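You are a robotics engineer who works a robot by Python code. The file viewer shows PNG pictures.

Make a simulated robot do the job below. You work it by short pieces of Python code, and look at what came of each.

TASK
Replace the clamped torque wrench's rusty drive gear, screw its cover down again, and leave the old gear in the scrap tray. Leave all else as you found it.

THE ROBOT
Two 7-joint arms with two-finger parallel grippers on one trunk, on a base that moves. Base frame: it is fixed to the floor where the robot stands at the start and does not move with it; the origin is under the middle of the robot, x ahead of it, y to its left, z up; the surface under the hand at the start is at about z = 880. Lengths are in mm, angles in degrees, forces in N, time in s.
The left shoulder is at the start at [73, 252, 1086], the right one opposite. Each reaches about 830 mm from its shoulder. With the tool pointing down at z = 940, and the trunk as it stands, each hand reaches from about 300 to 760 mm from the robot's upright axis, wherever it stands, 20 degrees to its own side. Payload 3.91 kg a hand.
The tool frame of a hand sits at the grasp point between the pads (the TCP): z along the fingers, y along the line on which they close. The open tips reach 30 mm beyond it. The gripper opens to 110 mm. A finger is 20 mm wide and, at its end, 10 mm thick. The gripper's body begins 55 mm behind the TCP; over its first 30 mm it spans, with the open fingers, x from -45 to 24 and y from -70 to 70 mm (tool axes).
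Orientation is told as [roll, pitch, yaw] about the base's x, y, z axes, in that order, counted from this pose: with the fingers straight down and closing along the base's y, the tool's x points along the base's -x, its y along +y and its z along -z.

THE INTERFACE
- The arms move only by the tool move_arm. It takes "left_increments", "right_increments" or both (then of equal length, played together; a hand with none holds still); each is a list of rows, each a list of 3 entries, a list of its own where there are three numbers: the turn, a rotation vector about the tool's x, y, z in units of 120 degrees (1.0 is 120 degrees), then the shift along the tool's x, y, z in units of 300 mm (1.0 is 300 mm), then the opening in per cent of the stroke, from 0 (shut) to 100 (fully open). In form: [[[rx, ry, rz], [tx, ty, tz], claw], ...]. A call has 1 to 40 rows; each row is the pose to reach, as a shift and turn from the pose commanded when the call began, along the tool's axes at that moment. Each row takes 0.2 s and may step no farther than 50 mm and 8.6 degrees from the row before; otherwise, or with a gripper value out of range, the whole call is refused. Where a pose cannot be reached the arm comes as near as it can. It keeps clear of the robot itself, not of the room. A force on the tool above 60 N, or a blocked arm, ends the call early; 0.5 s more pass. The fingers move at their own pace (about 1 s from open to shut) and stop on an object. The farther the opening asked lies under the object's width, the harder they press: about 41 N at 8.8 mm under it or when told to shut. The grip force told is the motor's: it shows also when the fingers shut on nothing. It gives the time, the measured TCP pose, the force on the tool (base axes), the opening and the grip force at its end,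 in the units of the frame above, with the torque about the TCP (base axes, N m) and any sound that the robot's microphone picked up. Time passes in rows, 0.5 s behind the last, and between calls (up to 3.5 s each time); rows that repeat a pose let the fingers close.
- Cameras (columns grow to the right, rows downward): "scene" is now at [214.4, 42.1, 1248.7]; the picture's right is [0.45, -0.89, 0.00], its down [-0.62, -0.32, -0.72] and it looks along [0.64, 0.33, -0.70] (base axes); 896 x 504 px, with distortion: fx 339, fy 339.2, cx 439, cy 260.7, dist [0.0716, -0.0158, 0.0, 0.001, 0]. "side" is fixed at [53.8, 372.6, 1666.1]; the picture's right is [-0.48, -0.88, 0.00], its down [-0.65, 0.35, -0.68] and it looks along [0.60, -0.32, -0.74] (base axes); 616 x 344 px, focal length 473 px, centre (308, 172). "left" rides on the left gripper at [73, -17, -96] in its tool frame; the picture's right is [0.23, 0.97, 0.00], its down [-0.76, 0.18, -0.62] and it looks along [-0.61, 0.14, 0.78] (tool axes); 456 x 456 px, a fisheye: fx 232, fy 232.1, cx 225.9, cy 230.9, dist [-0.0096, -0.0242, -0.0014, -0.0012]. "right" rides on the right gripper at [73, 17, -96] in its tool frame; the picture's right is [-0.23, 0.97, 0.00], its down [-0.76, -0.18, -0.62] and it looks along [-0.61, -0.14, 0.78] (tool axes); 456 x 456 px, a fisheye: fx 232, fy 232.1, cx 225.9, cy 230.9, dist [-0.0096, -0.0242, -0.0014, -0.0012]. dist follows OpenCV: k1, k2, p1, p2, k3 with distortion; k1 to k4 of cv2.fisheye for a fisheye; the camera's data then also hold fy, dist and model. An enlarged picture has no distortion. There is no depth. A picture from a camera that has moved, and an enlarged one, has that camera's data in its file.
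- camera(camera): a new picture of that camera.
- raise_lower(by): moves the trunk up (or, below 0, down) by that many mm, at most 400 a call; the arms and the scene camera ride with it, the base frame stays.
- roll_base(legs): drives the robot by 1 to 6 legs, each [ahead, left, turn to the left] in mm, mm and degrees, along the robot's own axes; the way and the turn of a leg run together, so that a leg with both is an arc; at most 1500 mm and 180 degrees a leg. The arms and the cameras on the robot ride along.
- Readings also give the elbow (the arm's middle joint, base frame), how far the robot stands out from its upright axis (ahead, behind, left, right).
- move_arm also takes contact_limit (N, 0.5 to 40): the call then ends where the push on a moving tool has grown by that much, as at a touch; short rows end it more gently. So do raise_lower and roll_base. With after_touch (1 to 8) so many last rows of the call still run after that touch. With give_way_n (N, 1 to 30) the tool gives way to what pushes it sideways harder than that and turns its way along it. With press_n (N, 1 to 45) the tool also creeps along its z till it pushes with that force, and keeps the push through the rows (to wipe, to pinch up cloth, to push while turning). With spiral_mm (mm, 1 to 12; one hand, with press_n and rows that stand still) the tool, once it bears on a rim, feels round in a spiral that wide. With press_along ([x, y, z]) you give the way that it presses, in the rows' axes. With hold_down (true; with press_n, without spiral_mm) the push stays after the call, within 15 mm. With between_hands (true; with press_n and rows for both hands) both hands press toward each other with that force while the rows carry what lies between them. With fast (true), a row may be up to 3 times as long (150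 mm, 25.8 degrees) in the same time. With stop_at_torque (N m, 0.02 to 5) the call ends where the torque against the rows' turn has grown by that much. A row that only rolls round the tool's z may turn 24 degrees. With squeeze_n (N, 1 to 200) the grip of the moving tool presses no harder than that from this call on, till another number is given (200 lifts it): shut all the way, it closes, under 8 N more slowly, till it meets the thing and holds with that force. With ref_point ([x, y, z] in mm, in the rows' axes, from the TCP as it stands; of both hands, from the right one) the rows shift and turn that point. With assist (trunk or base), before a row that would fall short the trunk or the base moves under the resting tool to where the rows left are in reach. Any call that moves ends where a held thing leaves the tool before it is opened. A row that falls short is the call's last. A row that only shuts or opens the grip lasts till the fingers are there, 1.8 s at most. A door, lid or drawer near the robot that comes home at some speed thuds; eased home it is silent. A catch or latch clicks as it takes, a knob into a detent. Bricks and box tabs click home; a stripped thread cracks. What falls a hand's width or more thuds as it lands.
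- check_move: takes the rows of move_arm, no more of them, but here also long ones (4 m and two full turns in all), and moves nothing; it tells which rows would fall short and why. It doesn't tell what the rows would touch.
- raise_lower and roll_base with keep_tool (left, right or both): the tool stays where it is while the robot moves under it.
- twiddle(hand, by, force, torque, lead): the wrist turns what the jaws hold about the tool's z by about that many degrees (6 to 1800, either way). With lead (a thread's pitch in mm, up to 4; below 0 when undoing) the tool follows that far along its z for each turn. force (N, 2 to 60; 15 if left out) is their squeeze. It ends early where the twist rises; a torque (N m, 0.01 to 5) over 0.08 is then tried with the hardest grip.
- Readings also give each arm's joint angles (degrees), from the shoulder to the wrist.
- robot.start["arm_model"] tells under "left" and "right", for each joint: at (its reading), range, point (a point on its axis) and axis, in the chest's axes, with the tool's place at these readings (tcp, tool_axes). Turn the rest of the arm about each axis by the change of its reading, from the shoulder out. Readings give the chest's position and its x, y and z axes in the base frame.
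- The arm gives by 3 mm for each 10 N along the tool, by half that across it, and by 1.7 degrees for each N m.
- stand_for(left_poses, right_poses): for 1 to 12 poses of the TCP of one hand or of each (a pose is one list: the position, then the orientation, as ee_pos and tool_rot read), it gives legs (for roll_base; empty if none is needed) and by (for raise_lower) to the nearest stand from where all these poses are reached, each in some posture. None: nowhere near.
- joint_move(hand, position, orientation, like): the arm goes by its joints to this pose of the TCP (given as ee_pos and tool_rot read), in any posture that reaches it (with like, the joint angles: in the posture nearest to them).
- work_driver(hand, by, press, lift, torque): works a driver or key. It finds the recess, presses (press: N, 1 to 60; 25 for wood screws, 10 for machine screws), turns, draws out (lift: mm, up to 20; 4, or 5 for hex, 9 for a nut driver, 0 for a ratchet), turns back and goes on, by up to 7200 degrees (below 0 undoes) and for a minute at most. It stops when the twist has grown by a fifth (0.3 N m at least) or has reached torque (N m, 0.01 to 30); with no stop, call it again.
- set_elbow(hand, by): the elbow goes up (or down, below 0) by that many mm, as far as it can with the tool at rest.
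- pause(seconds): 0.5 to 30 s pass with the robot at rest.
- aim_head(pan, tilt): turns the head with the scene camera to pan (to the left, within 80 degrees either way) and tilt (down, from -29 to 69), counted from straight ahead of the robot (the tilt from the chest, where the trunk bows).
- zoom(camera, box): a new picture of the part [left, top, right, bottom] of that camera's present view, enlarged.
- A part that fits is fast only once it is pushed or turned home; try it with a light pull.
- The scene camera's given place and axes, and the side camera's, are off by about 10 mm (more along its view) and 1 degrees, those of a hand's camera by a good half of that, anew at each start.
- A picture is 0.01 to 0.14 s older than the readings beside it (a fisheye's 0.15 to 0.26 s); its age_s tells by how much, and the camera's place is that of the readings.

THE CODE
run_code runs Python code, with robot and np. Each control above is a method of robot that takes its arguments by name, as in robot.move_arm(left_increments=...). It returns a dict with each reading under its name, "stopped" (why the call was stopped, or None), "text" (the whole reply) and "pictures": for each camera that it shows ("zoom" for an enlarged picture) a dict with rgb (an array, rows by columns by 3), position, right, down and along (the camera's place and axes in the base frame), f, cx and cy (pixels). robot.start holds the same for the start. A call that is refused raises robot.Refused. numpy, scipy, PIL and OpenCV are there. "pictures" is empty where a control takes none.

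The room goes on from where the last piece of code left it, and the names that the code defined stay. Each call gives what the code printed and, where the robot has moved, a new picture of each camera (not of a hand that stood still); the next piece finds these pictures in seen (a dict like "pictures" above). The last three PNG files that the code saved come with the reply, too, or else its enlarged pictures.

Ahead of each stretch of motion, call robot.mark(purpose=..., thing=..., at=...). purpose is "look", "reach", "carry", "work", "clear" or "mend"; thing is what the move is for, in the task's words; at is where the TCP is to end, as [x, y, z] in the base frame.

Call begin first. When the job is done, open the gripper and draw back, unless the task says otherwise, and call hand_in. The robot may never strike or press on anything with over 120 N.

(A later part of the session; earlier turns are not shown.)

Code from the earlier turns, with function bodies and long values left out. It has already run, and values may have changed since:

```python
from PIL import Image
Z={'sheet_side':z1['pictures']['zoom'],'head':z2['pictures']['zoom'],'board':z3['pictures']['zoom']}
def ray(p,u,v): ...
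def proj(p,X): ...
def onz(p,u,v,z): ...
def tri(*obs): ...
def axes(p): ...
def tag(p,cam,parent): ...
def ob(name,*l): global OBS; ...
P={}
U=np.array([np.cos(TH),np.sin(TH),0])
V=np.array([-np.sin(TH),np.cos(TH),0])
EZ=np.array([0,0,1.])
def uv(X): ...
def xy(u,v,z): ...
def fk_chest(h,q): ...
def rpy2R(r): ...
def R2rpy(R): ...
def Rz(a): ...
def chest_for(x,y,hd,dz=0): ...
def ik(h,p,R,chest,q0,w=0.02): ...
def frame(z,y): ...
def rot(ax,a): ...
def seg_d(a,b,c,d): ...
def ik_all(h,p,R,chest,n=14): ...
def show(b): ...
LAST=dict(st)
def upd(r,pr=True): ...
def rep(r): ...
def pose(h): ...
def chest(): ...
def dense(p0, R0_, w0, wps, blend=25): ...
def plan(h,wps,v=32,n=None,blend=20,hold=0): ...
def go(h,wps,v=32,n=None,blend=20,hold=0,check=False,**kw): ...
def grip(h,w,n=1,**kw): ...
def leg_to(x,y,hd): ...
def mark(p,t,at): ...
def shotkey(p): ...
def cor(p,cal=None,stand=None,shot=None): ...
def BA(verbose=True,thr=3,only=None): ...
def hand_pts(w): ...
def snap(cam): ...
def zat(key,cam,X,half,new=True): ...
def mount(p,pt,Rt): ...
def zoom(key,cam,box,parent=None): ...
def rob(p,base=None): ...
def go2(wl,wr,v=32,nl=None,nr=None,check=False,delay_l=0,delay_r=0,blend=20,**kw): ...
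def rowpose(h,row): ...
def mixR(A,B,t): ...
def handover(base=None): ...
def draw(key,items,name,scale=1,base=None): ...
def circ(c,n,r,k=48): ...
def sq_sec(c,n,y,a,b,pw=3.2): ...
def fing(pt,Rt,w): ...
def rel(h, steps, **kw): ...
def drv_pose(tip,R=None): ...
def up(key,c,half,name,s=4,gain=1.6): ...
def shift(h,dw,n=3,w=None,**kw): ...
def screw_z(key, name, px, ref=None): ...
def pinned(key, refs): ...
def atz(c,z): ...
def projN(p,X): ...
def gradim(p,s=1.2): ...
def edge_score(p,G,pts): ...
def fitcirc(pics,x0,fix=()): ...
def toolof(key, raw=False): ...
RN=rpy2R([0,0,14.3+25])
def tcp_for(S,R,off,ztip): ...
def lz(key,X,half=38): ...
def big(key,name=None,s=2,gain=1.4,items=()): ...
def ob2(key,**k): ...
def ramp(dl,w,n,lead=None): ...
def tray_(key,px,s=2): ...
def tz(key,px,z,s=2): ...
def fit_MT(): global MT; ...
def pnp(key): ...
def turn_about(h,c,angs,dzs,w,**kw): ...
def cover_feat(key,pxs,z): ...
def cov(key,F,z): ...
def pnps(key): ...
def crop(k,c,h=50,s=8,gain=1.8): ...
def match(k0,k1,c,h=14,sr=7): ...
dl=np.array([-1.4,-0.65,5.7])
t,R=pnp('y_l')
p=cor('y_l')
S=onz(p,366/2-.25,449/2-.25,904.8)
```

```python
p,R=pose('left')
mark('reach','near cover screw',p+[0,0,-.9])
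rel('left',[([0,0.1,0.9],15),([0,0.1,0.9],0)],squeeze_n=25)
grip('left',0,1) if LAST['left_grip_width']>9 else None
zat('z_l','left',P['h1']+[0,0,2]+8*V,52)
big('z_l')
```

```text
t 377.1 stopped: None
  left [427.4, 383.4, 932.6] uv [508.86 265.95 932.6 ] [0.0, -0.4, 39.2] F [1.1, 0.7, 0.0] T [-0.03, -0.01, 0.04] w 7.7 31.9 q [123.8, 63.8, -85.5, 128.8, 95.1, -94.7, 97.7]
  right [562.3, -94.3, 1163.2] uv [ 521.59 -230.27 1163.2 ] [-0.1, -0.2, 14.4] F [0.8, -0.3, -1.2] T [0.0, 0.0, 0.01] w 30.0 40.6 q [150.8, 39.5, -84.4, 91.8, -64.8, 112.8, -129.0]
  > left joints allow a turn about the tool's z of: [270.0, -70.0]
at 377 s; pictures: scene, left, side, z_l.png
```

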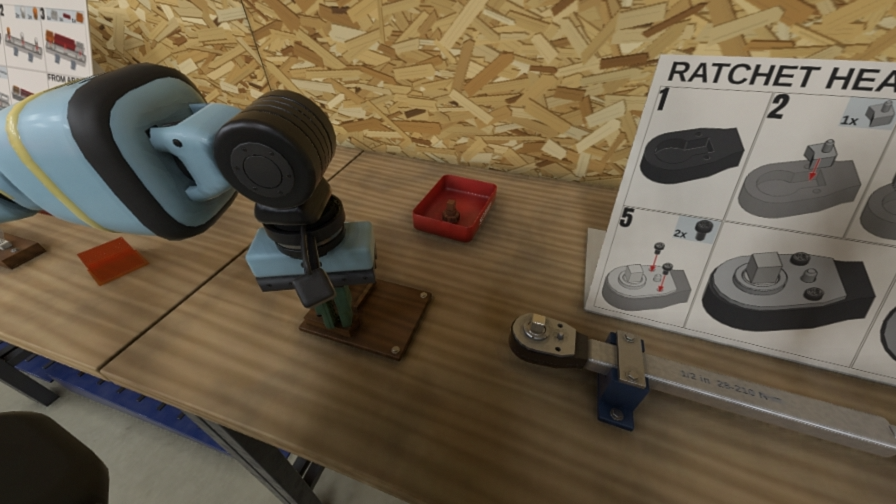

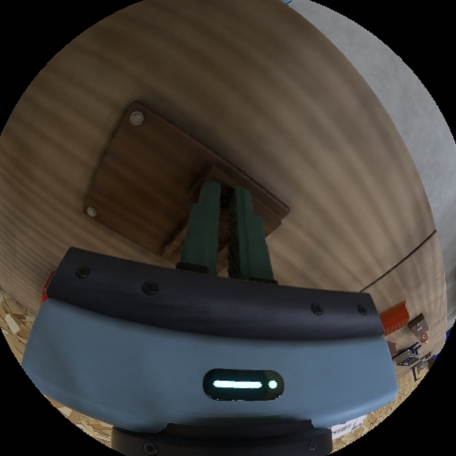

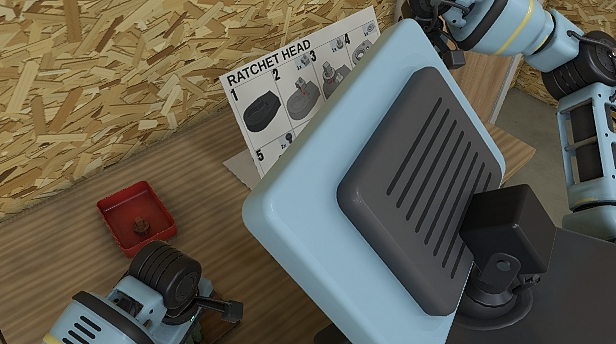

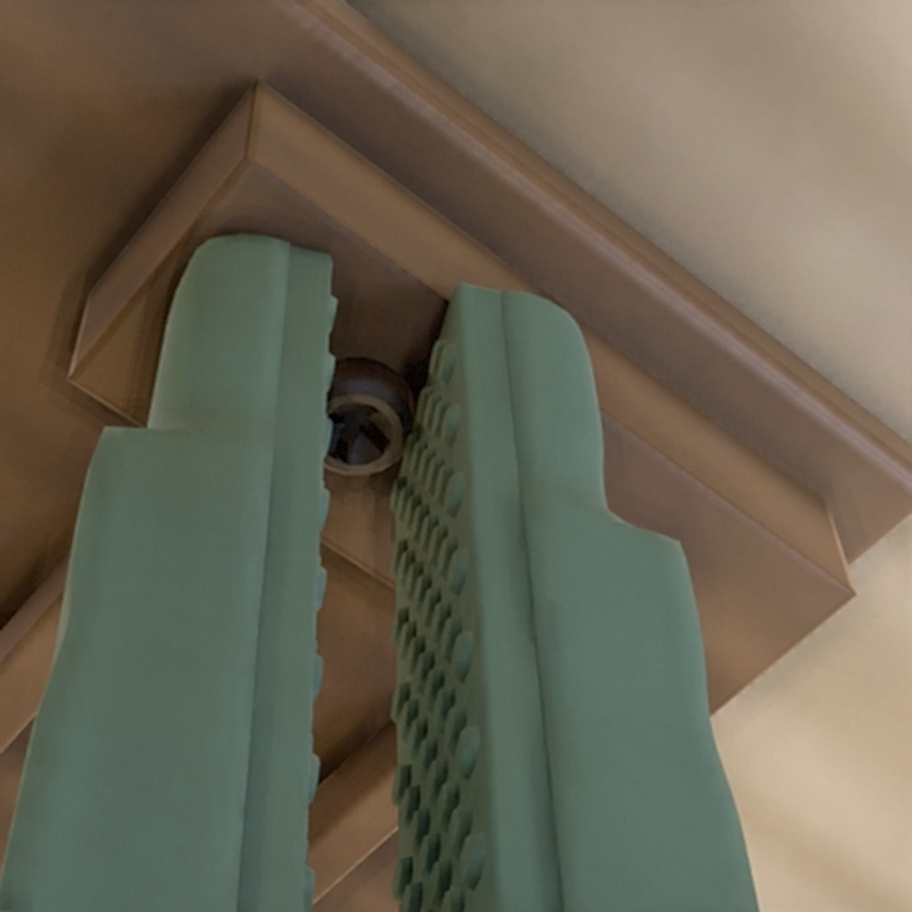

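```python
p,R=pose('left')
S=xy(533.4,15.9,932.4);tgt=S-RN@np.array([-3,0.2,0]);tgt[2]=979;tgt=tgt-1.3*U-0.3*V;print(uv(tgt))
mark('carry','near cover screw',tgt)
rel('left',[([0,0,-3],0),([0,0,-8],0),([0,0,-16],0)],contact_limit=8)
p,R=pose('left')
if not LAST['stopped'] and LAST['left_grip_width']>7:
    go('left',[(p+[0,0,22],R),(xy(515,150,1005),RN),(tgt+[0,0,26]+10*V-4*U,RN),(tgt+[0,0,14],RN),(tgt,RN)],v=28,blend=12,hold=2)
    zat('A2_l','left',xy(545,22,932),50);zat('A2_c','left',(P['c1N']+P['c1F'])/2,55);zat('A2_s','scene',P['sN']+[0,0,8],42)
    big('A2_l',items=[circ(P['tN']+[0,0,3],EZ,2.75),P['pin']]);big('A2_c',items=[P['c1N'],P['c1F'],P['c1foot']]);Image.fromarray(Z['A2_s']['rgb']).save('us.png')
```

```text
[529.47  14.15 979.  ]
t 378.2 stopped: None
  left [427.8, 382.7, 948.0] uv [509.07 265.18 948.  ] [-0.1, -0.4, 39.3] F [0.3, -0.2, -0.6] T [0.01, -0.01, 0.0] w 8.0 31.4 q [125.3, 63.5, -84.0, 128.5, 97.3, -96.4, 98.0]
  right [562.4, -94.4, 1163.1] uv [ 521.66 -230.39 1163.1 ] [-0.1, -0.2, 14.4] F [-0.2, -0.1, -0.9] T [0.0, 0.0, 0.03] w 30.0 41.2 q [150.8, 39.5, -84.4, 91.8, -64.8, 112.8, -129.0]
  > left joints allow a turn about the tool's z of: [270.0, -70.0]
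t 381.3 stopped: None
  left [508.7, 144.2, 976.7] uv [528.56  14.08 976.7 ] [0.1, 0.1, 39.2] F [-0.6, 0.3, 0.1] T [0.04, -0.02, 0.0] w 8.0 31.5 q [131.1, 18.0, -86.8, 101.2, 100.6, -94.3, 116.4]
  right [562.3, -94.4, 1163.3] uv [ 521.56 -230.36 1163.3 ] [-0.1, -0.2, 14.4] F [-0.3, 0.7, -0.3] T [0.01, 0.03, -0.04] w 30.0 40.8 q [151.2, 39.3, -84.3, 91.4, -64.7, 113.1, -129.0]
  > left joints allow a turn about the tool's z of: [290.0, -80.0]
at 381 s; pictures: scene, left, side, A2_l.png, A2_c.png, us.png
```

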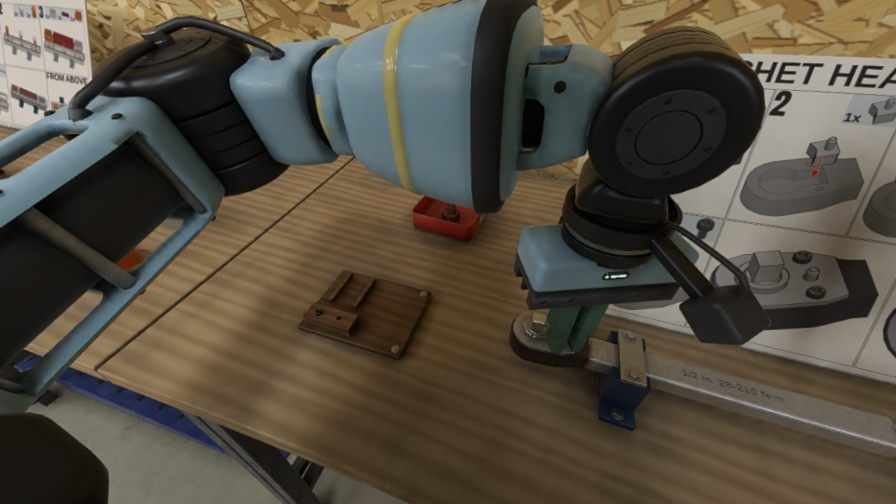

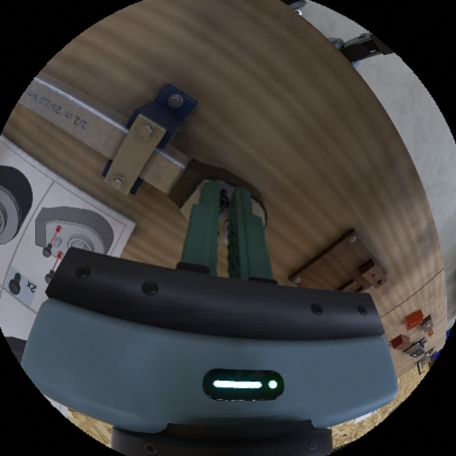

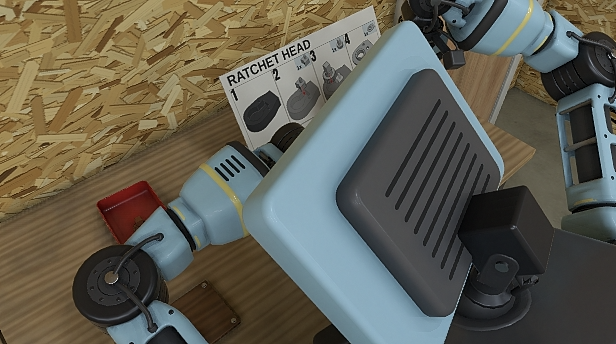

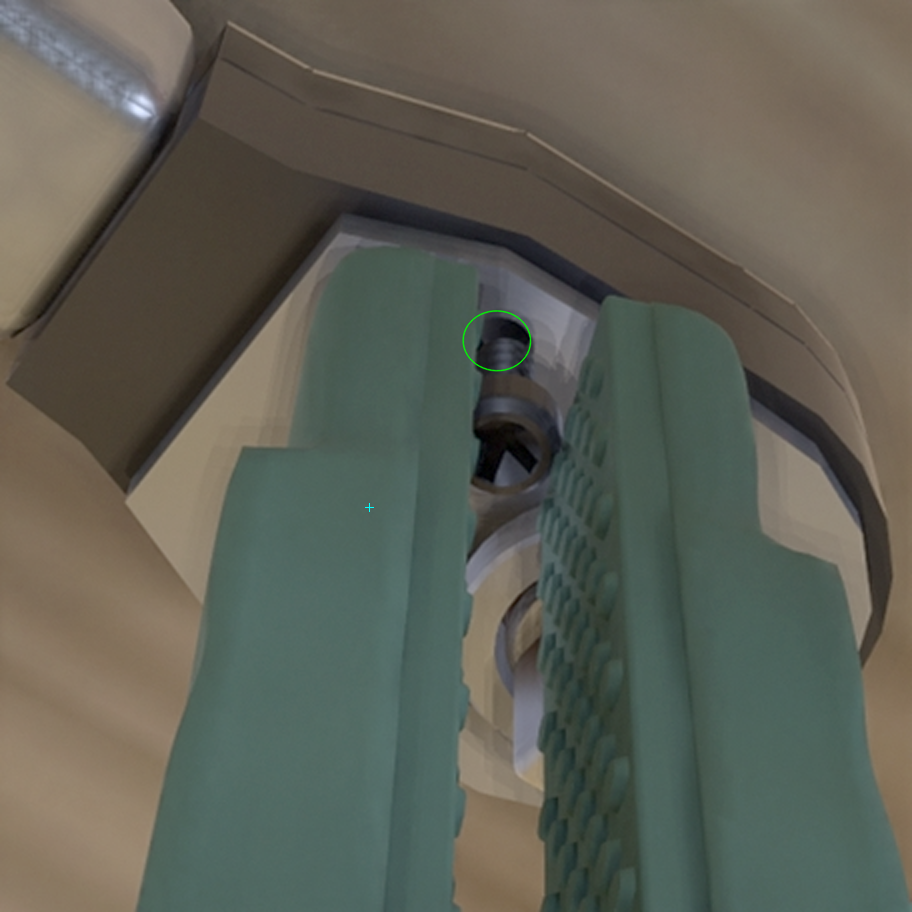

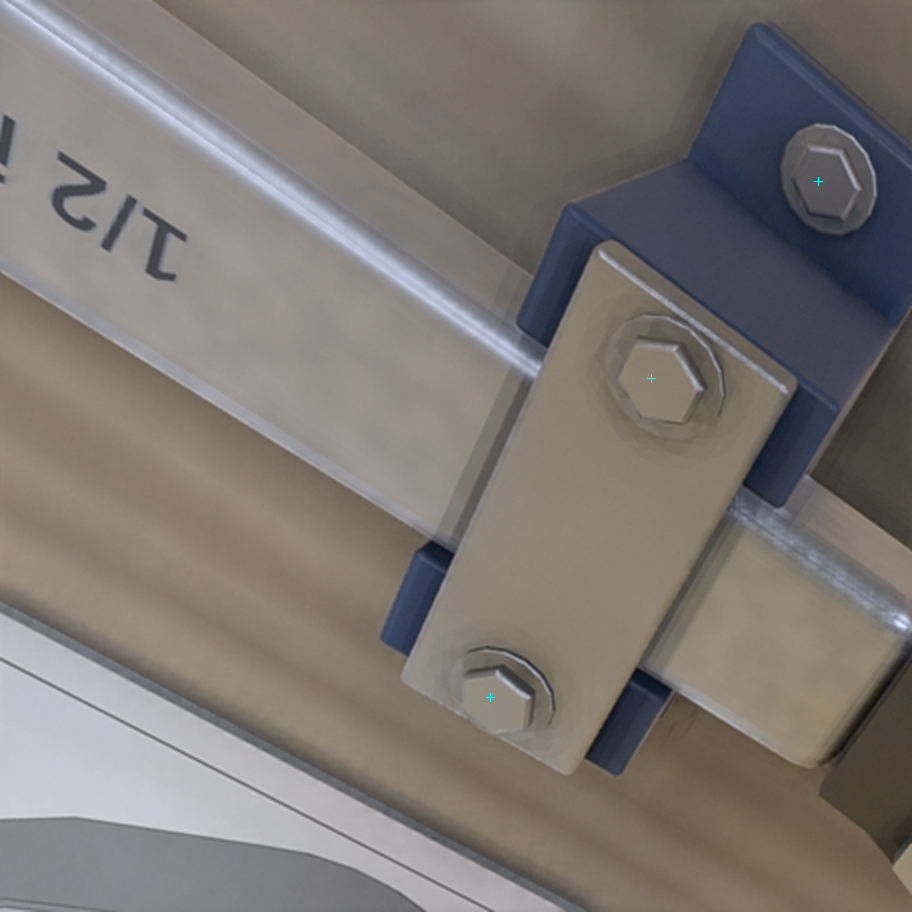

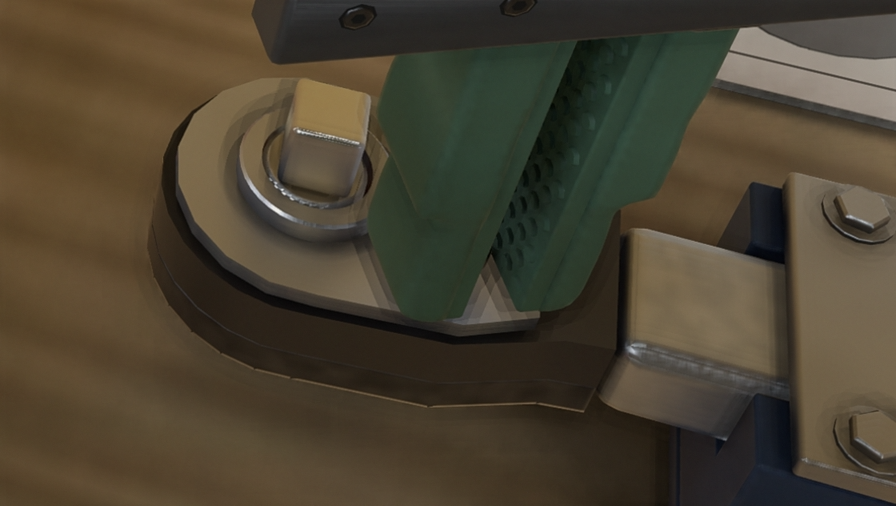

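```python
ob2('A2_c',c1N=(659,383),c1F=(497,702),c1foot=(826,184,2))
t,R=pnp('A2_l')
p=cor('A2_l')
print('cN',uv(onz(p,338/2-.25,232/2-.25,932.4)),'cF',uv(onz(p,127/2-.25,495/2-.25,932.4)))
Hd=tz('A2_l',(503,455),28.0);print('head',Hd,uv(t+R@Hd))
zat('A2_z','left',P['tN']+[0,0,8],19)
E=t+R@(Hd+[0,0,13.6]);print('end',uv(E))
big('A2_z',items=[circ(P['tN']+[0,0,3],EZ,2.75),circ(E,R[:,2],2.25),circ(t+R@Hd,R[:,2],3.6)],gain=2)
big('A2_z',name='raw.png',gain=2)
```

```text
pnp [-0.72 -0.39 -0.02  0.01 -0.01 -0.  ] res [-0.1  0.   0.1 -0.3 -0.2  0.3]
camTCP [530.02  14.9  976.71] reading [528.56  14.08 976.7 ] [-0.02  0.17 39.19]
cN [533.15  -0.08 932.4 ] cF [564.62  -0.22 932.4 ]
head [-3.58  0.14 28.  ] [533.13  16.5  948.69]
end [533.1   16.48 935.09]
at 381 s; pictures: A2_z.png, raw.png
```

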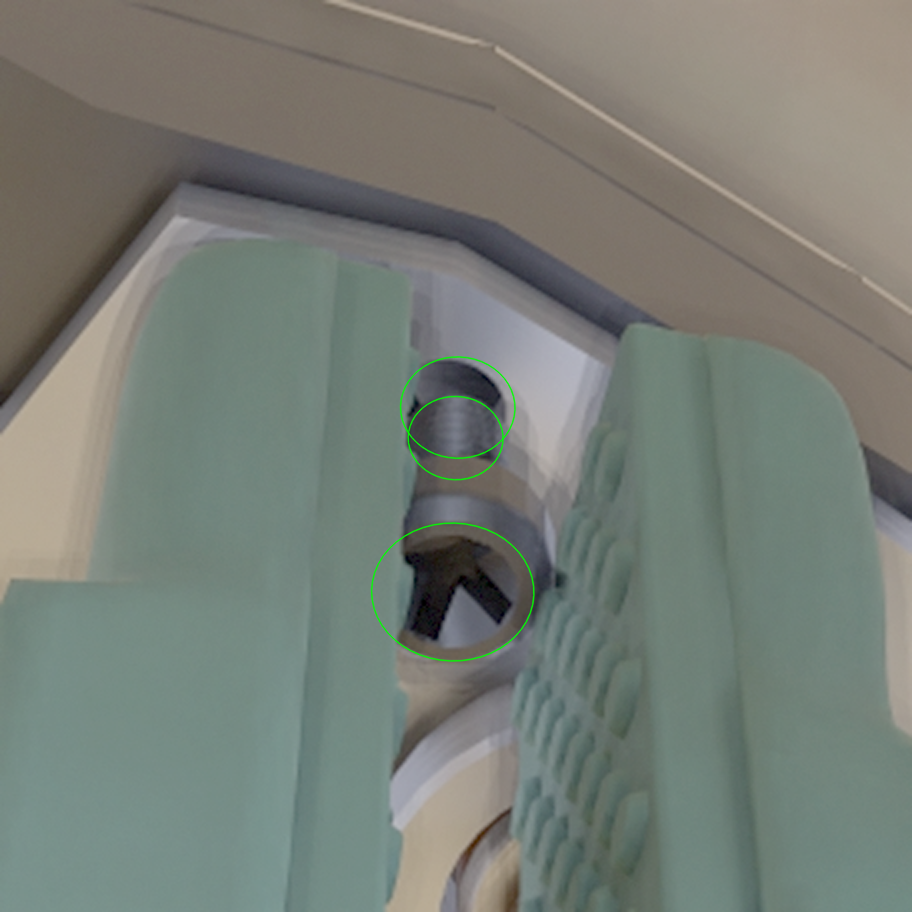

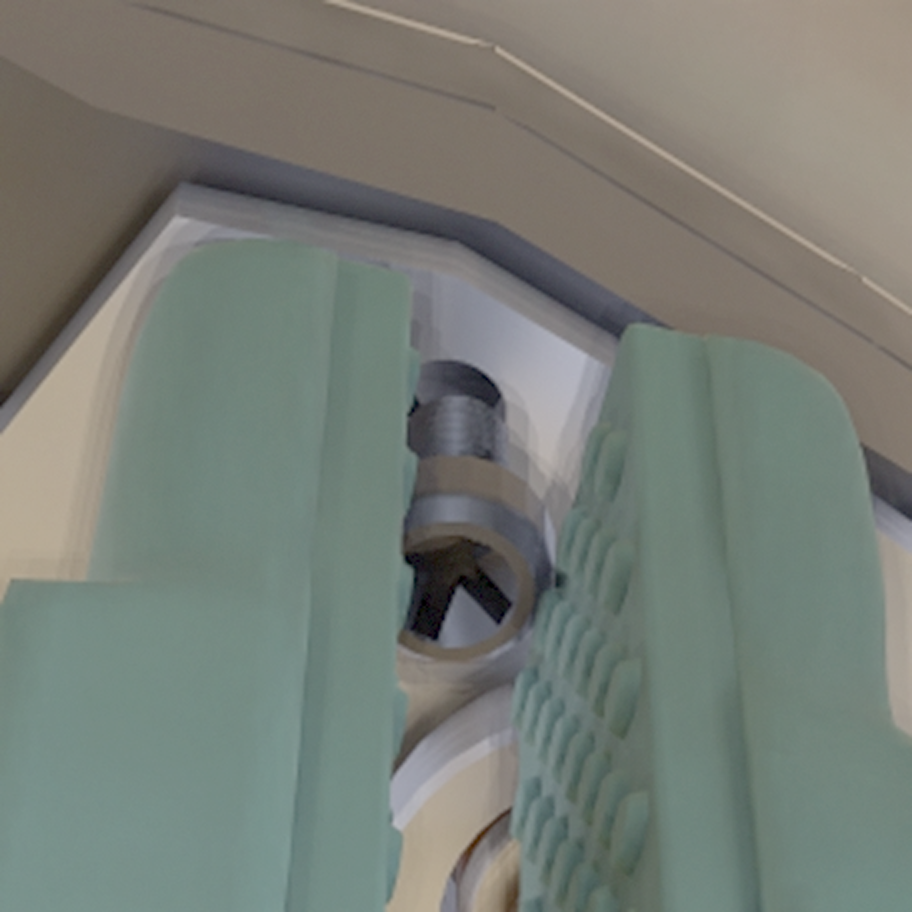

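```python
p,R=pose('left')
a=R.T@(0.25*U-0.3*V);b=R.T@(0.0*U-0.15*V)
mark('carry','near cover screw',p+[0,0,-9.4])
st=[(a+[0,0,1.5],0),(a+[0,0,3.2],0),(a+[0,0,4.8],0),(b+[0,0,6.2],0),(b+[0,0,7.6],0),(b+[0,0,9],0),(b+[0,0,10.2],0)]
rel('left',st,contact_limit=2.5)
zat('B2_l','left',xy(545,22,932),50);zat('B2_c','left',(P['c1N']+P['c1F'])/2,55);zat('B2_z','left',P['tN']+[0,0,8],19);zat('B2_s','scene',P['sN']+[0,0,8],42)
big('B2_z',gain=2);big('B2_c',items=[P['c1N'],P['c1F'],P['c1foot']]);Image.fromarray(Z['B2_s']['rgb']).save('us.png')
```

```text
t 383.6 stopped: stopped in row 7 (left hand): the force on the tool changed by as much as was asked; the commanded pose now lies on the row's line, as far along as the tool got
  left [509.2, 144.3, 968.2] uv [529.06  14.06 968.2 ] [0.0, 0.1, 39.2] F [1.0, -0.4, 0.5] T [-0.01, 0.01, -0.03] w 8.0 31.5 q [130.3, 18.3, -87.2, 101.8, 99.8, -93.7, 116.5]
  right [562.4, -94.3, 1163.1] uv [ 521.68 -230.29 1163.1 ] [-0.1, -0.2, 14.4] F [-0.1, 0.2, -1.1] T [-0.02, -0.02, -0.02] w 30.0 40.6 q [151.2, 39.3, -84.3, 91.4, -64.7, 113.1, -129.0]
  > left joints allow a turn about the tool's z of: [290.0, -80.0]
  > stopped in row 7 (left hand): the force on the tool changed by as much as was asked; the commanded pose now lies on the row's line, as far along as the tool got
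at 384 s; pictures: scene, left, side, B2_z.png, B2_c.png, us.png
```

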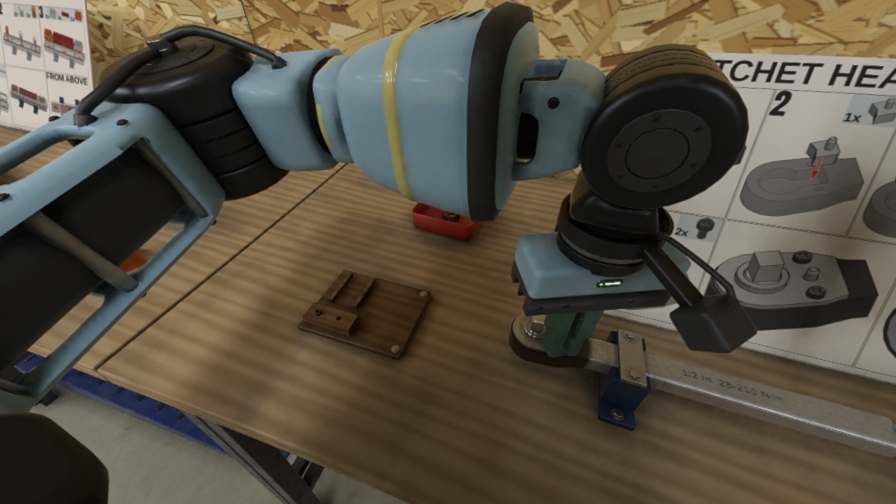

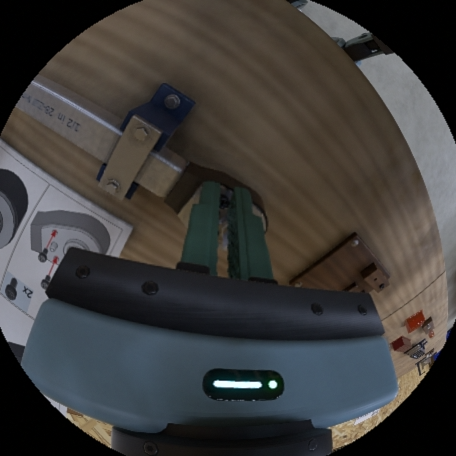

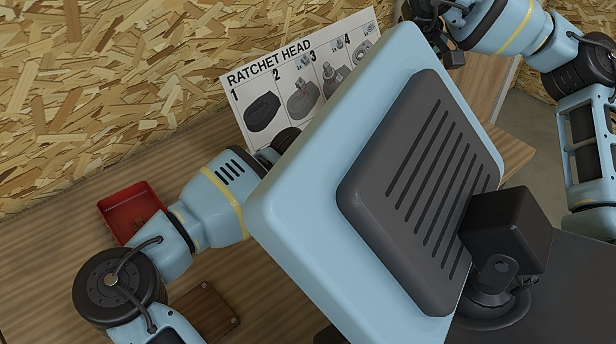

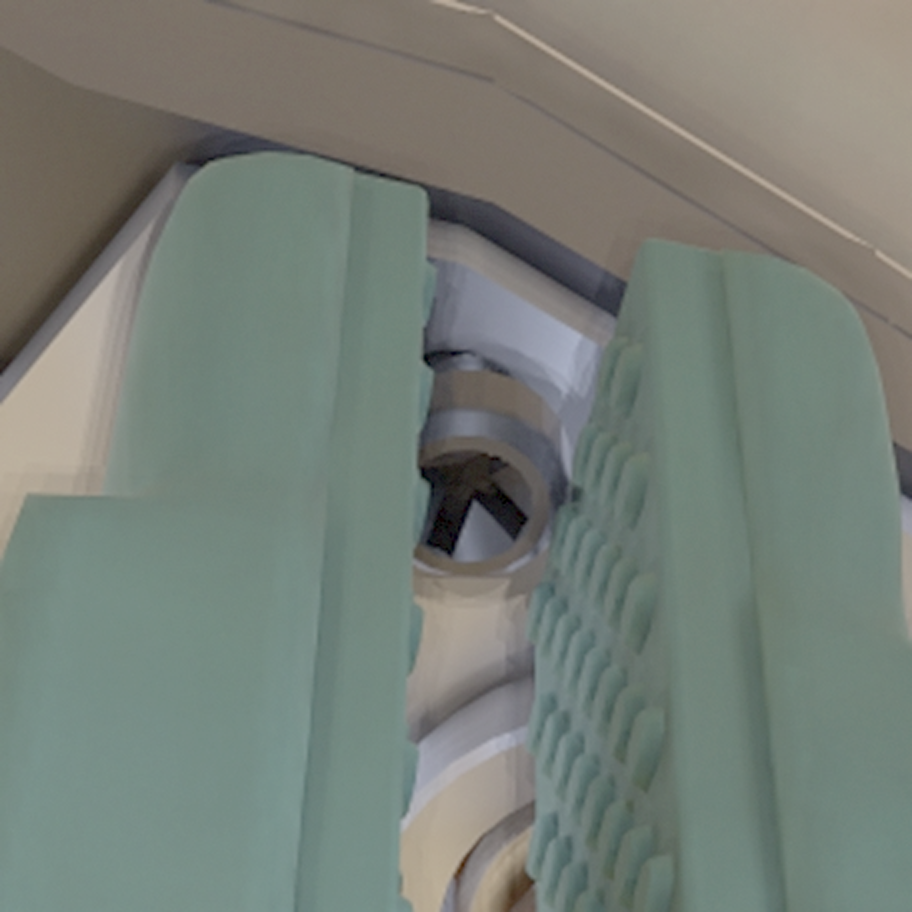

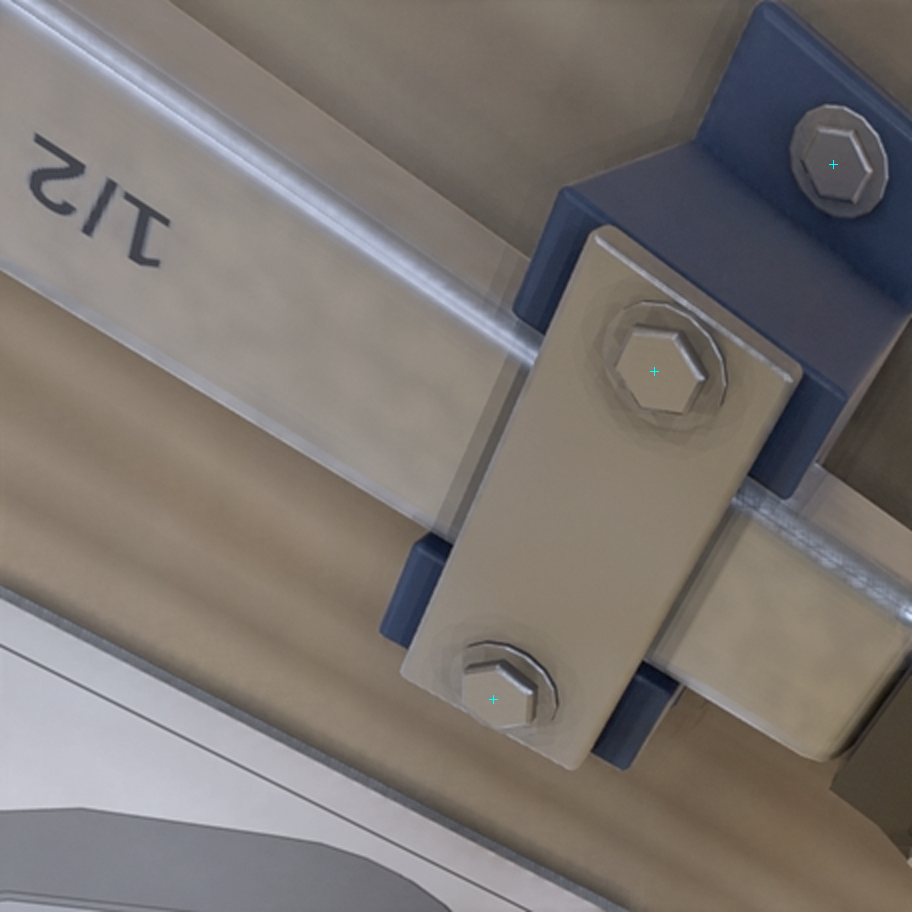

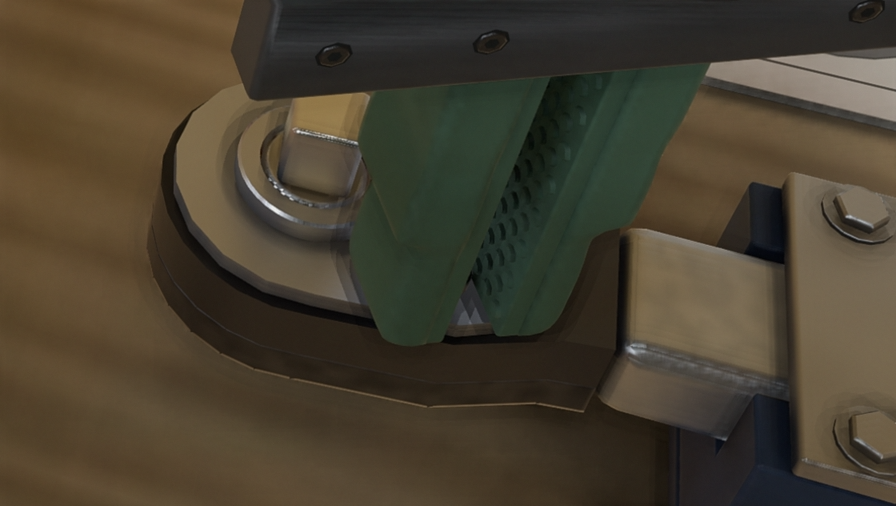

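```python
ob2('B2_c',c1N=(659,372),c1F=(497,697),c1foot=(836,165,2))
t,R=pnp('B2_l')
Hd=tz('B2_z',(468,507),28.0);print('head',Hd,uv(t+R@Hd))
```

```text
pnp [-0.2   0.18 -0.43 -0.   -0.   -0.01] res [-0.1 -0.3  0.1  0.5  0.  -0. ]
camTCP [530.63  15.83 967.63] reading [529.06  14.06 968.2 ] [ 0.05  0.16 39.18]
head [-3.55  0.11 28.  ] [533.72  17.42 939.62]
at 384 s; pictures: none, as the robot has not moved
```

```python
p,R=pose('left')
a=R.T@(-0.55*U-0.85*V)
mark('carry','near cover screw',p+R@a)
rel('left',[(a*.6,0),(a+[0,0,.2],0)])
zat('C2_c','left',(P['c1N']+P['c1F'])/2,55);zat('C2_z','left',P['tN']+[0,0,8],19);zat('C2_s','scene',P['sN']+[0,0,8],42)
big('C2_z',gain=2);big('C2_c',items=[P['c1N'],P['c1F'],P['c1foot']]);Image.fromarray(Z['C2_s']['rgb']).save('us.png')
```

```text
t 384.2 stopped: None
  left [509.1, 143.9, 968.2] uv [528.87  13.69 968.2 ] [0.0, 0.1, 39.2] F [1.3, 0.3, 0.6] T [0.0, -0.05, 0.02] w 8.0 31.5 q [130.3, 18.3, -87.2, 101.9, 99.7, -93.7, 116.6]
  right [562.5, -94.3, 1163.1] uv [ 521.78 -230.32 1163.1 ] [-0.1, -0.2, 14.4] F [0.3, -0.1, -1.3] T [0.01, 0.01, 0.01] w 30.0 41.1 q [151.2, 39.3, -84.3, 91.4, -64.7, 113.1, -129.0]
  > left joints allow a turn about the tool's z of: [290.0, -80.0]
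at 384 s; pictures: scene, side, C2_z.png, C2_c.png, us.png
```

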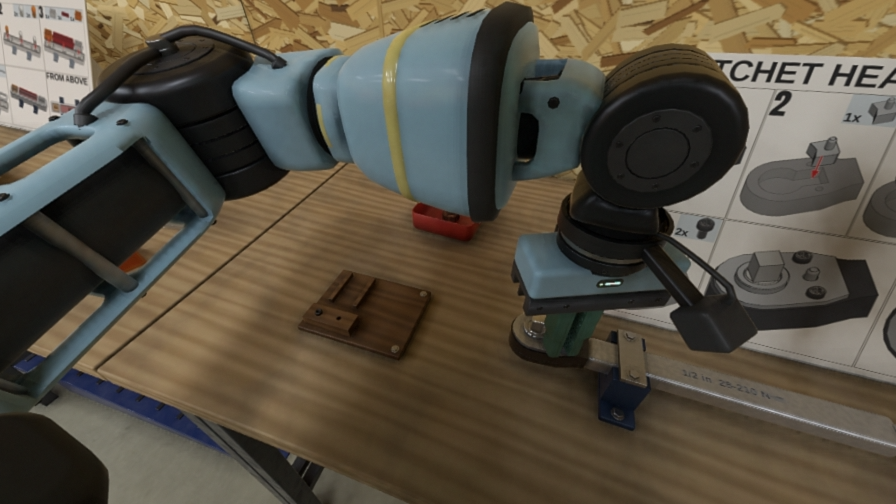

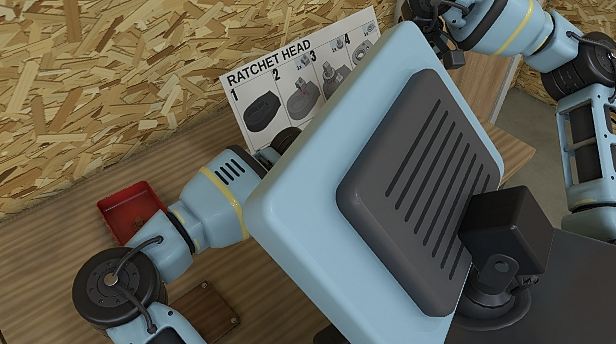

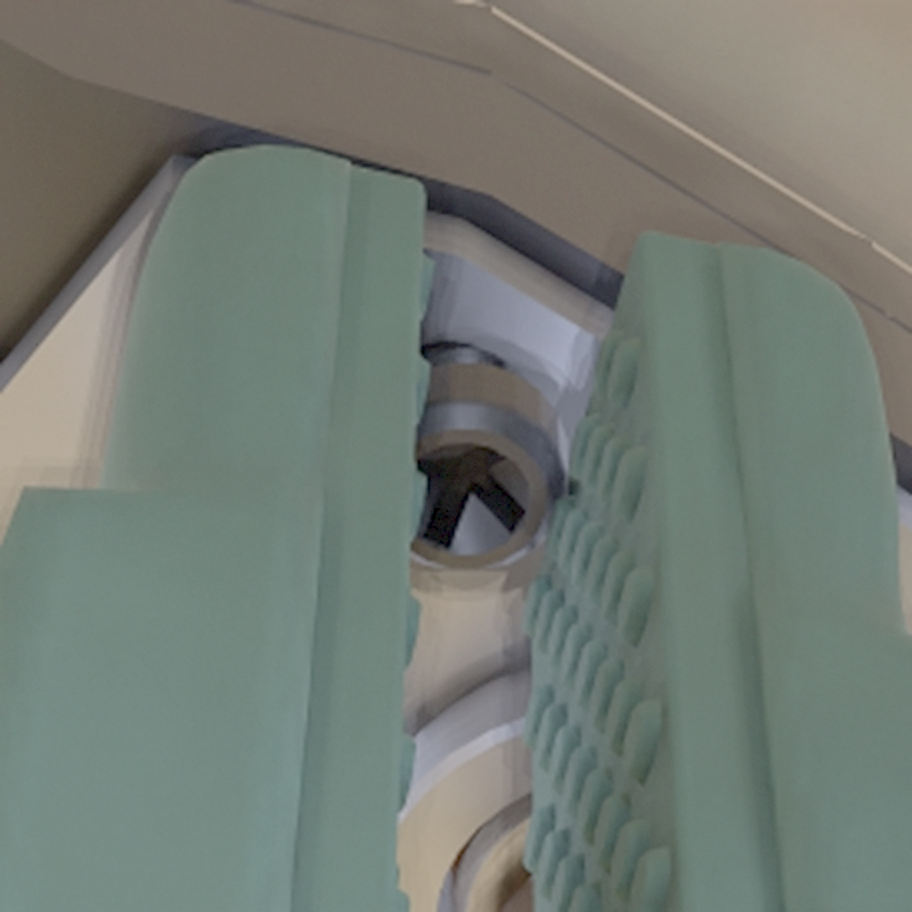

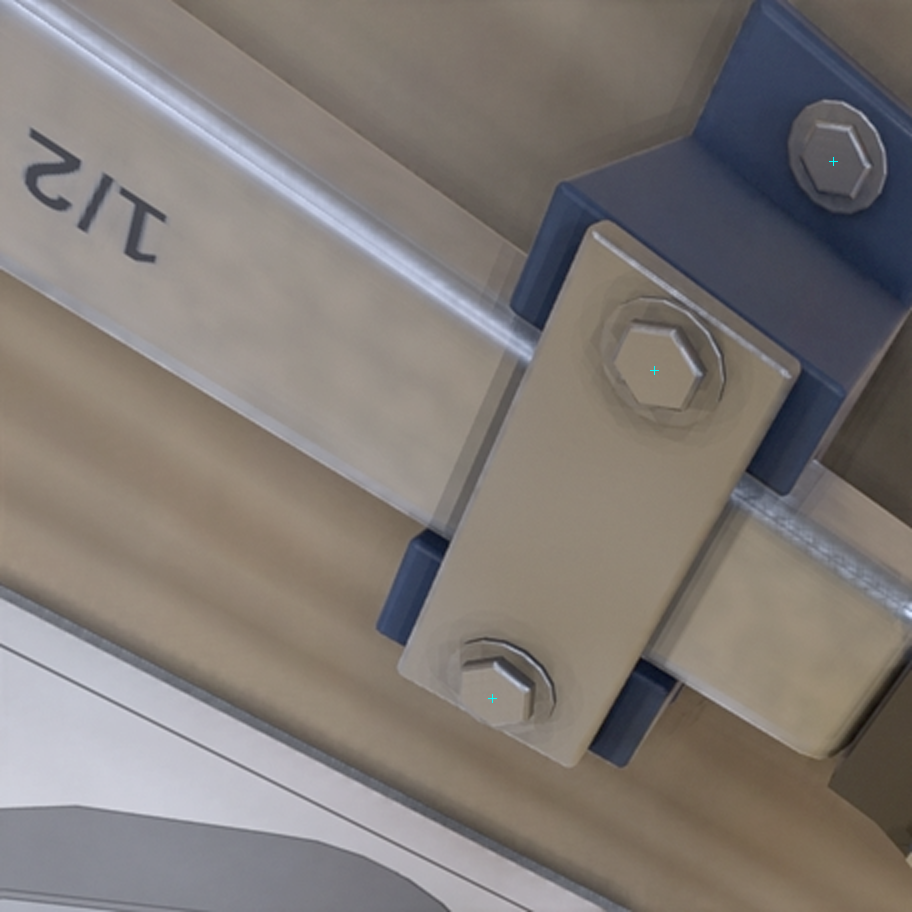

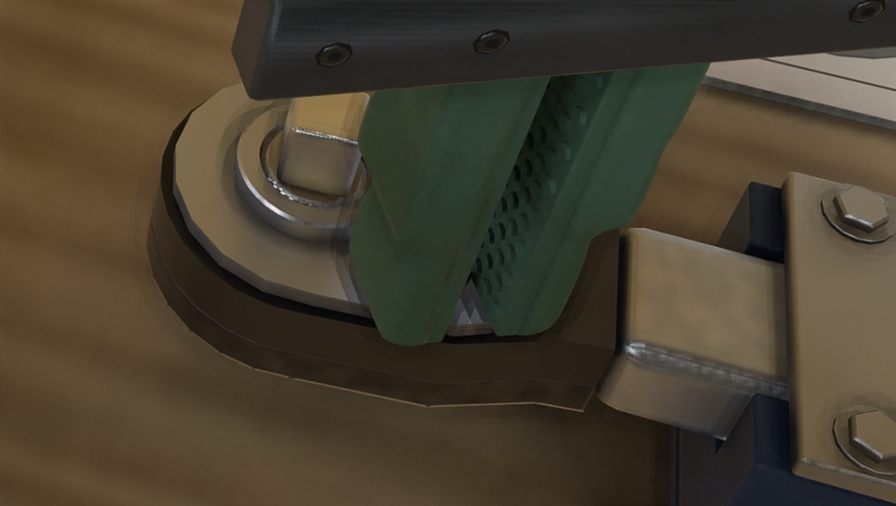

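```python
p,R=pose('left')
R14=rpy2R([0,0,14.3])
S=xy(513.1,296.5,901.1);tgt=tcp_for(S,R14,np.array([3,0.2,0]),910)-1.0*U-0.5*V;print(uv(tgt))
W=[(p+[0,0,30],R,15),(xy(522,130,1003),mixR(R,R14,.4),15),(tgt+[0,0,30]-15*V,R14,15),(tgt+[0,0,12],R14,15),(tgt,R14,15)]
go('left',W,v=30,blend=14,hold=2,check=True)
```

```text
[515.1 295.8 940. ]
every row is in reach
at 384 s; pictures: scene, side
```

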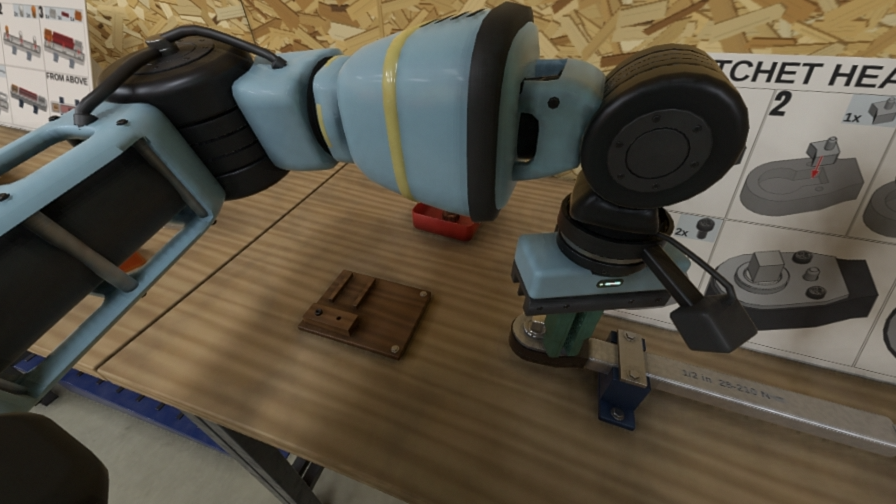

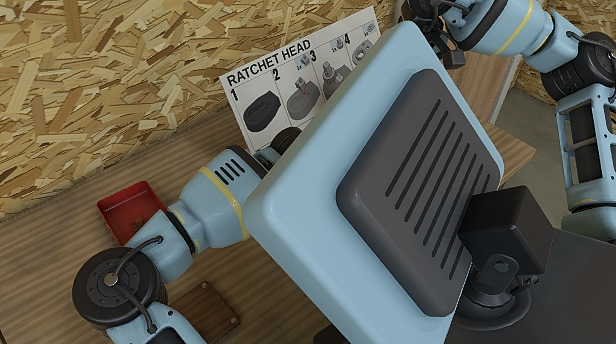

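```python
p,R=pose('left')
mark('clear','near cover screw',p+[0,0,30])
grip('left',14.5)
mark('reach','far cover screw',tgt)
W[0]=(p+[0,0,32],R,14.5)
go('left',W,v=30,blend=10,hold=2)
zat('D2_l','left',P['h2']+[0,0,2]-10*V,56);zat('D2_s','scene',P['sN']+[0,0,8],42)
for n,c in dict(bodyR=(620,212),bodyLow=(585,405),bodyLow2=(430,402),bodyLeft=(165,290),clamp=(792,174),cN=(535,320),cF=(544,171),pin=(460,196),covM=(458,332),covL=(220,262),sN=(443,277)).items():
    print(n,match('G_s','D2_s',c,sr=7 if n!='sN' else 20))
big('D2_l',items=[P[k] for k in('kNR','kFR','kNL','kFL')]+[P['h1'],P['h2']+[0,0,3.5]]);Image.fromarray(Z['D2_s']['rgb']).save('us.png')
```

```text
t 384.7 stopped: None
  left [509.0, 143.8, 968.2] uv [528.75  13.62 968.2 ] [0.0, 0.0, 39.2] F [0.0, -0.3, -0.5] T [-0.01, 0.02, -0.04] w 14.7 0.1 q [130.3, 18.2, -87.2, 101.8, 99.7, -93.7, 116.6]
  right [562.3, -94.3, 1163.2] uv [ 521.59 -230.27 1163.2 ] [-0.1, -0.2, 14.4] F [0.3, -0.1, -1.1] T [-0.02, -0.02, -0.02] w 30.0 40.8 q [151.2, 39.3, -84.3, 91.4, -64.7, 113.1, -129.0]
  > left joints allow a turn about the tool's z of: [290.0, -80.0]
t 388.0 stopped: None
  left [423.7, 413.8, 940.5] uv [512.78 296.33 940.5 ] [0.2, 0.4, 14.4] F [0.4, -0.1, -0.8] T [0.01, 0.02, 0.03] w 14.7 0.0 q [122.0, 68.2, -81.4, 127.4, 96.3, -97.7, 67.2]
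  right [562.3, -94.3, 1163.2] uv [ 521.59 -230.27 1163.2 ] [-0.1, -0.2, 14.4] F [-0.1, -0.1, -0.5] T [0.0, 0.02, 0.0] w 30.0 40.8 q [151.0, 39.4, -84.3, 91.6, -64.7, 113.0, -129.0]
  > left joints allow a turn about the tool's z of: [240.0, -100.0]
bodyR (array([-0.25,  2.  ]), 0.984)
bodyLow (array([-0.5,  3. ]), 0.983)
bodyLow2 (array([-1.5,  3. ]), 0.99)
bodyLeft (array([-3.5,  2.5]), 0.99)
clamp (array([1.  , 1.75]), 0.988)
cN (array([1.25, 1.25]), 0.998)
cF (array([2.25, 1.75]), 0.821)
pin (array([1.75, 1.  ]), 0.857)
covM (array([-1.,  1.]), 0.97)
covL (array([0., 0.]), 0.979)
sN (array([ 1.5, -9. ]), 0.905)
at 388 s; pictures: scene, left, side, D2_l.png, us.png
```

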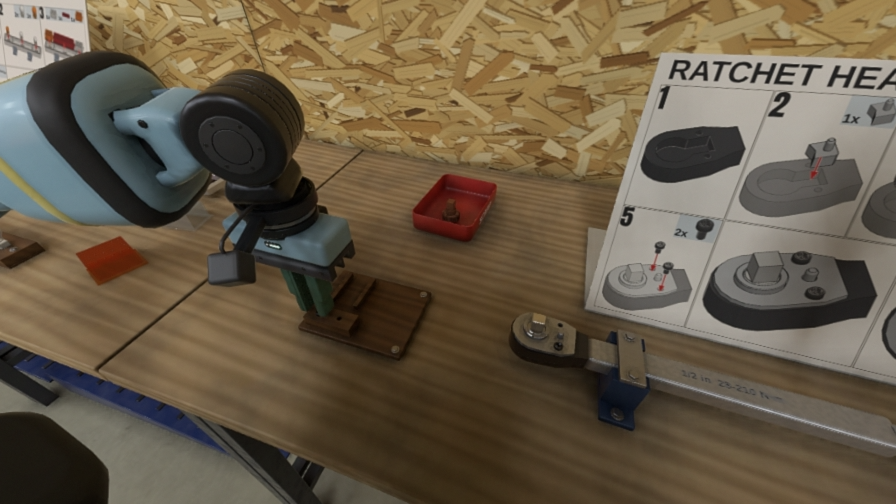

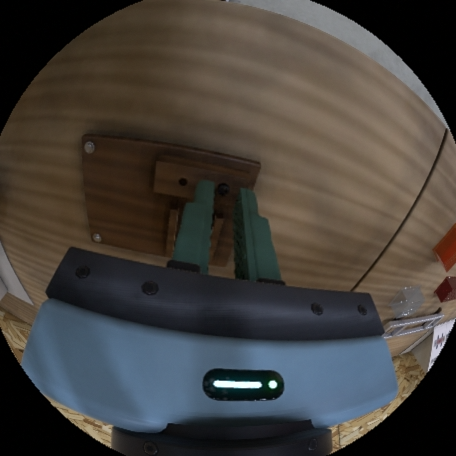

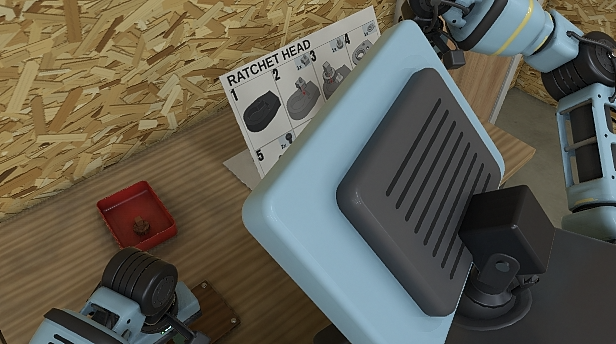

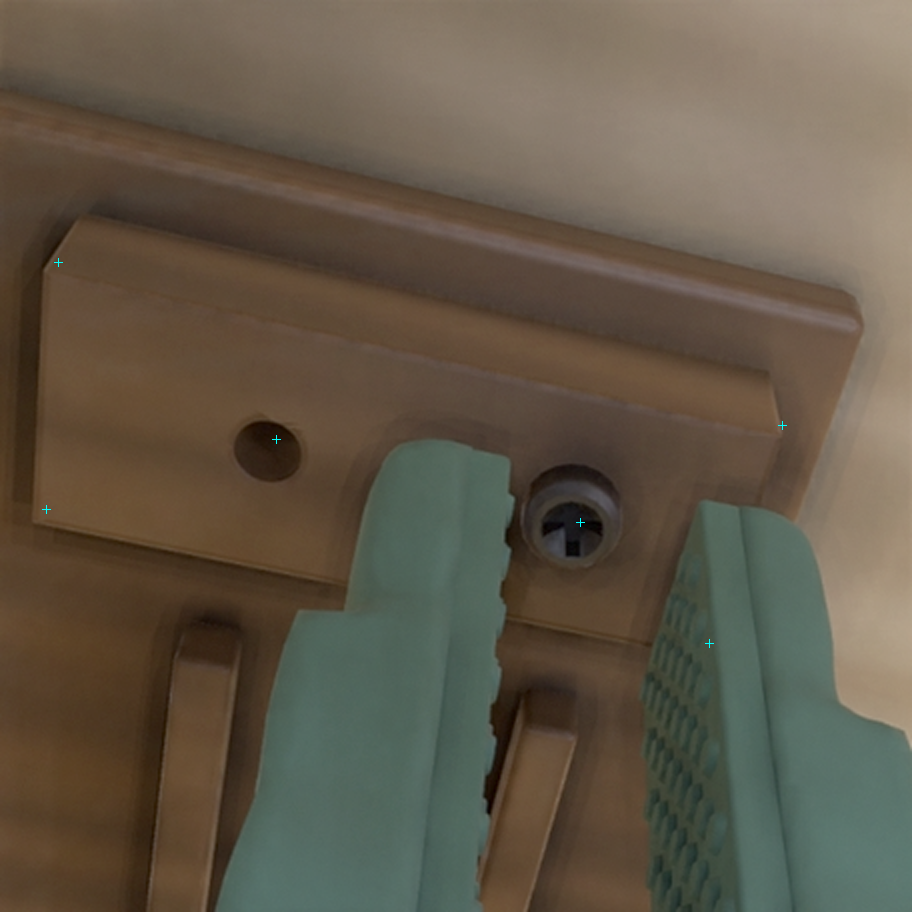

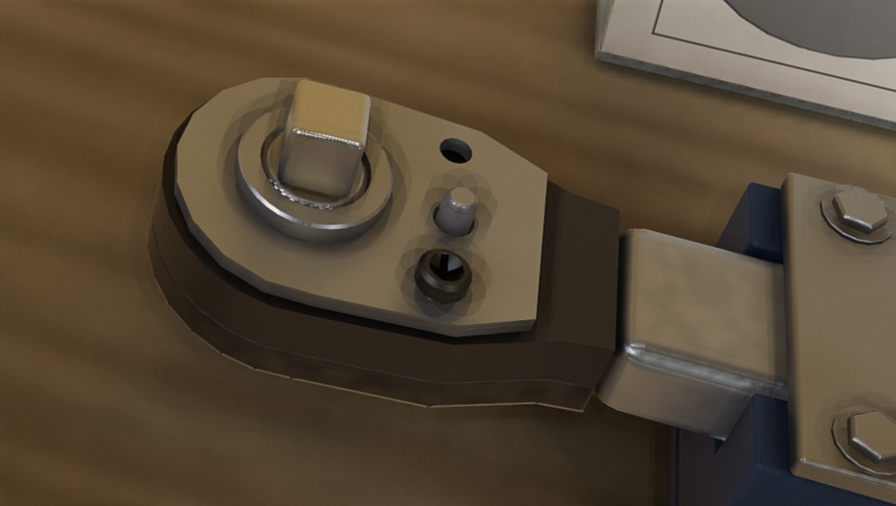

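```python
ob2('D2_l',kNR=(44,270),kFR=(33,522),kNL=(780,434))
t,R=pnp('D2_l')
p=cor('D2_l');S=onz(p,572/2-.25,535/2-.25,904.8);St=R.T@(S-t);print('screw',uv(S),'tool',St)
dl=St-np.array([3,0.2,28.0]);print(dl)
if np.abs(dl[:2]).max()<3 and 5<dl[2]<10:
    p,R=pose('left');mark('reach','far cover screw',p+R@dl)
    rel('left',ramp(dl,14.5,3,lead=.6),contact_limit=3)
    zat('E2_l','left',P['h2']+[0,0,2]-10*V,56)
    big('E2_l',items=[P[k] for k in('kNR','kFR','kNL')])
```

```text
pnp [ 0.54 -1.18  1.79  0.02  0.01  0.02] res [ 0.5  0.4  0.3 -1.  -0.7  0.3]
camTCP [515.   297.39 940.19] reading [512.78 296.33 940.5 ] [ 0.28  0.43 14.4 ]
screw [513.47 296.54 904.8 ] tool [ 1.27 -1.02 35.4 ]
[-1.73 -1.22  7.4 ]
t 388.9 stopped: None
  left [427.0, 414.2, 934.4] uv [516.08 295.9  934.4 ] [0.2, 0.4, 14.4] F [0.1, 0.0, 0.8] T [0.01, -0.01, 0.03] w 14.7 0.0 q [121.1, 67.8, -81.9, 127.1, 95.3, -96.9, 67.2]
  right [562.4, -94.3, 1163.1] uv [ 521.68 -230.29 1163.1 ] [-0.1, -0.2, 14.4] F [0.3, -0.4, -0.3] T [0.01, 0.01, 0.0] w 30.0 41.4 q [151.0, 39.4, -84.3, 91.6, -64.7, 113.0, -129.0]
  > left joints allow a turn about the tool's z of: [240.0, -100.0]
at 389 s; pictures: scene, left, side, E2_l.png
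```

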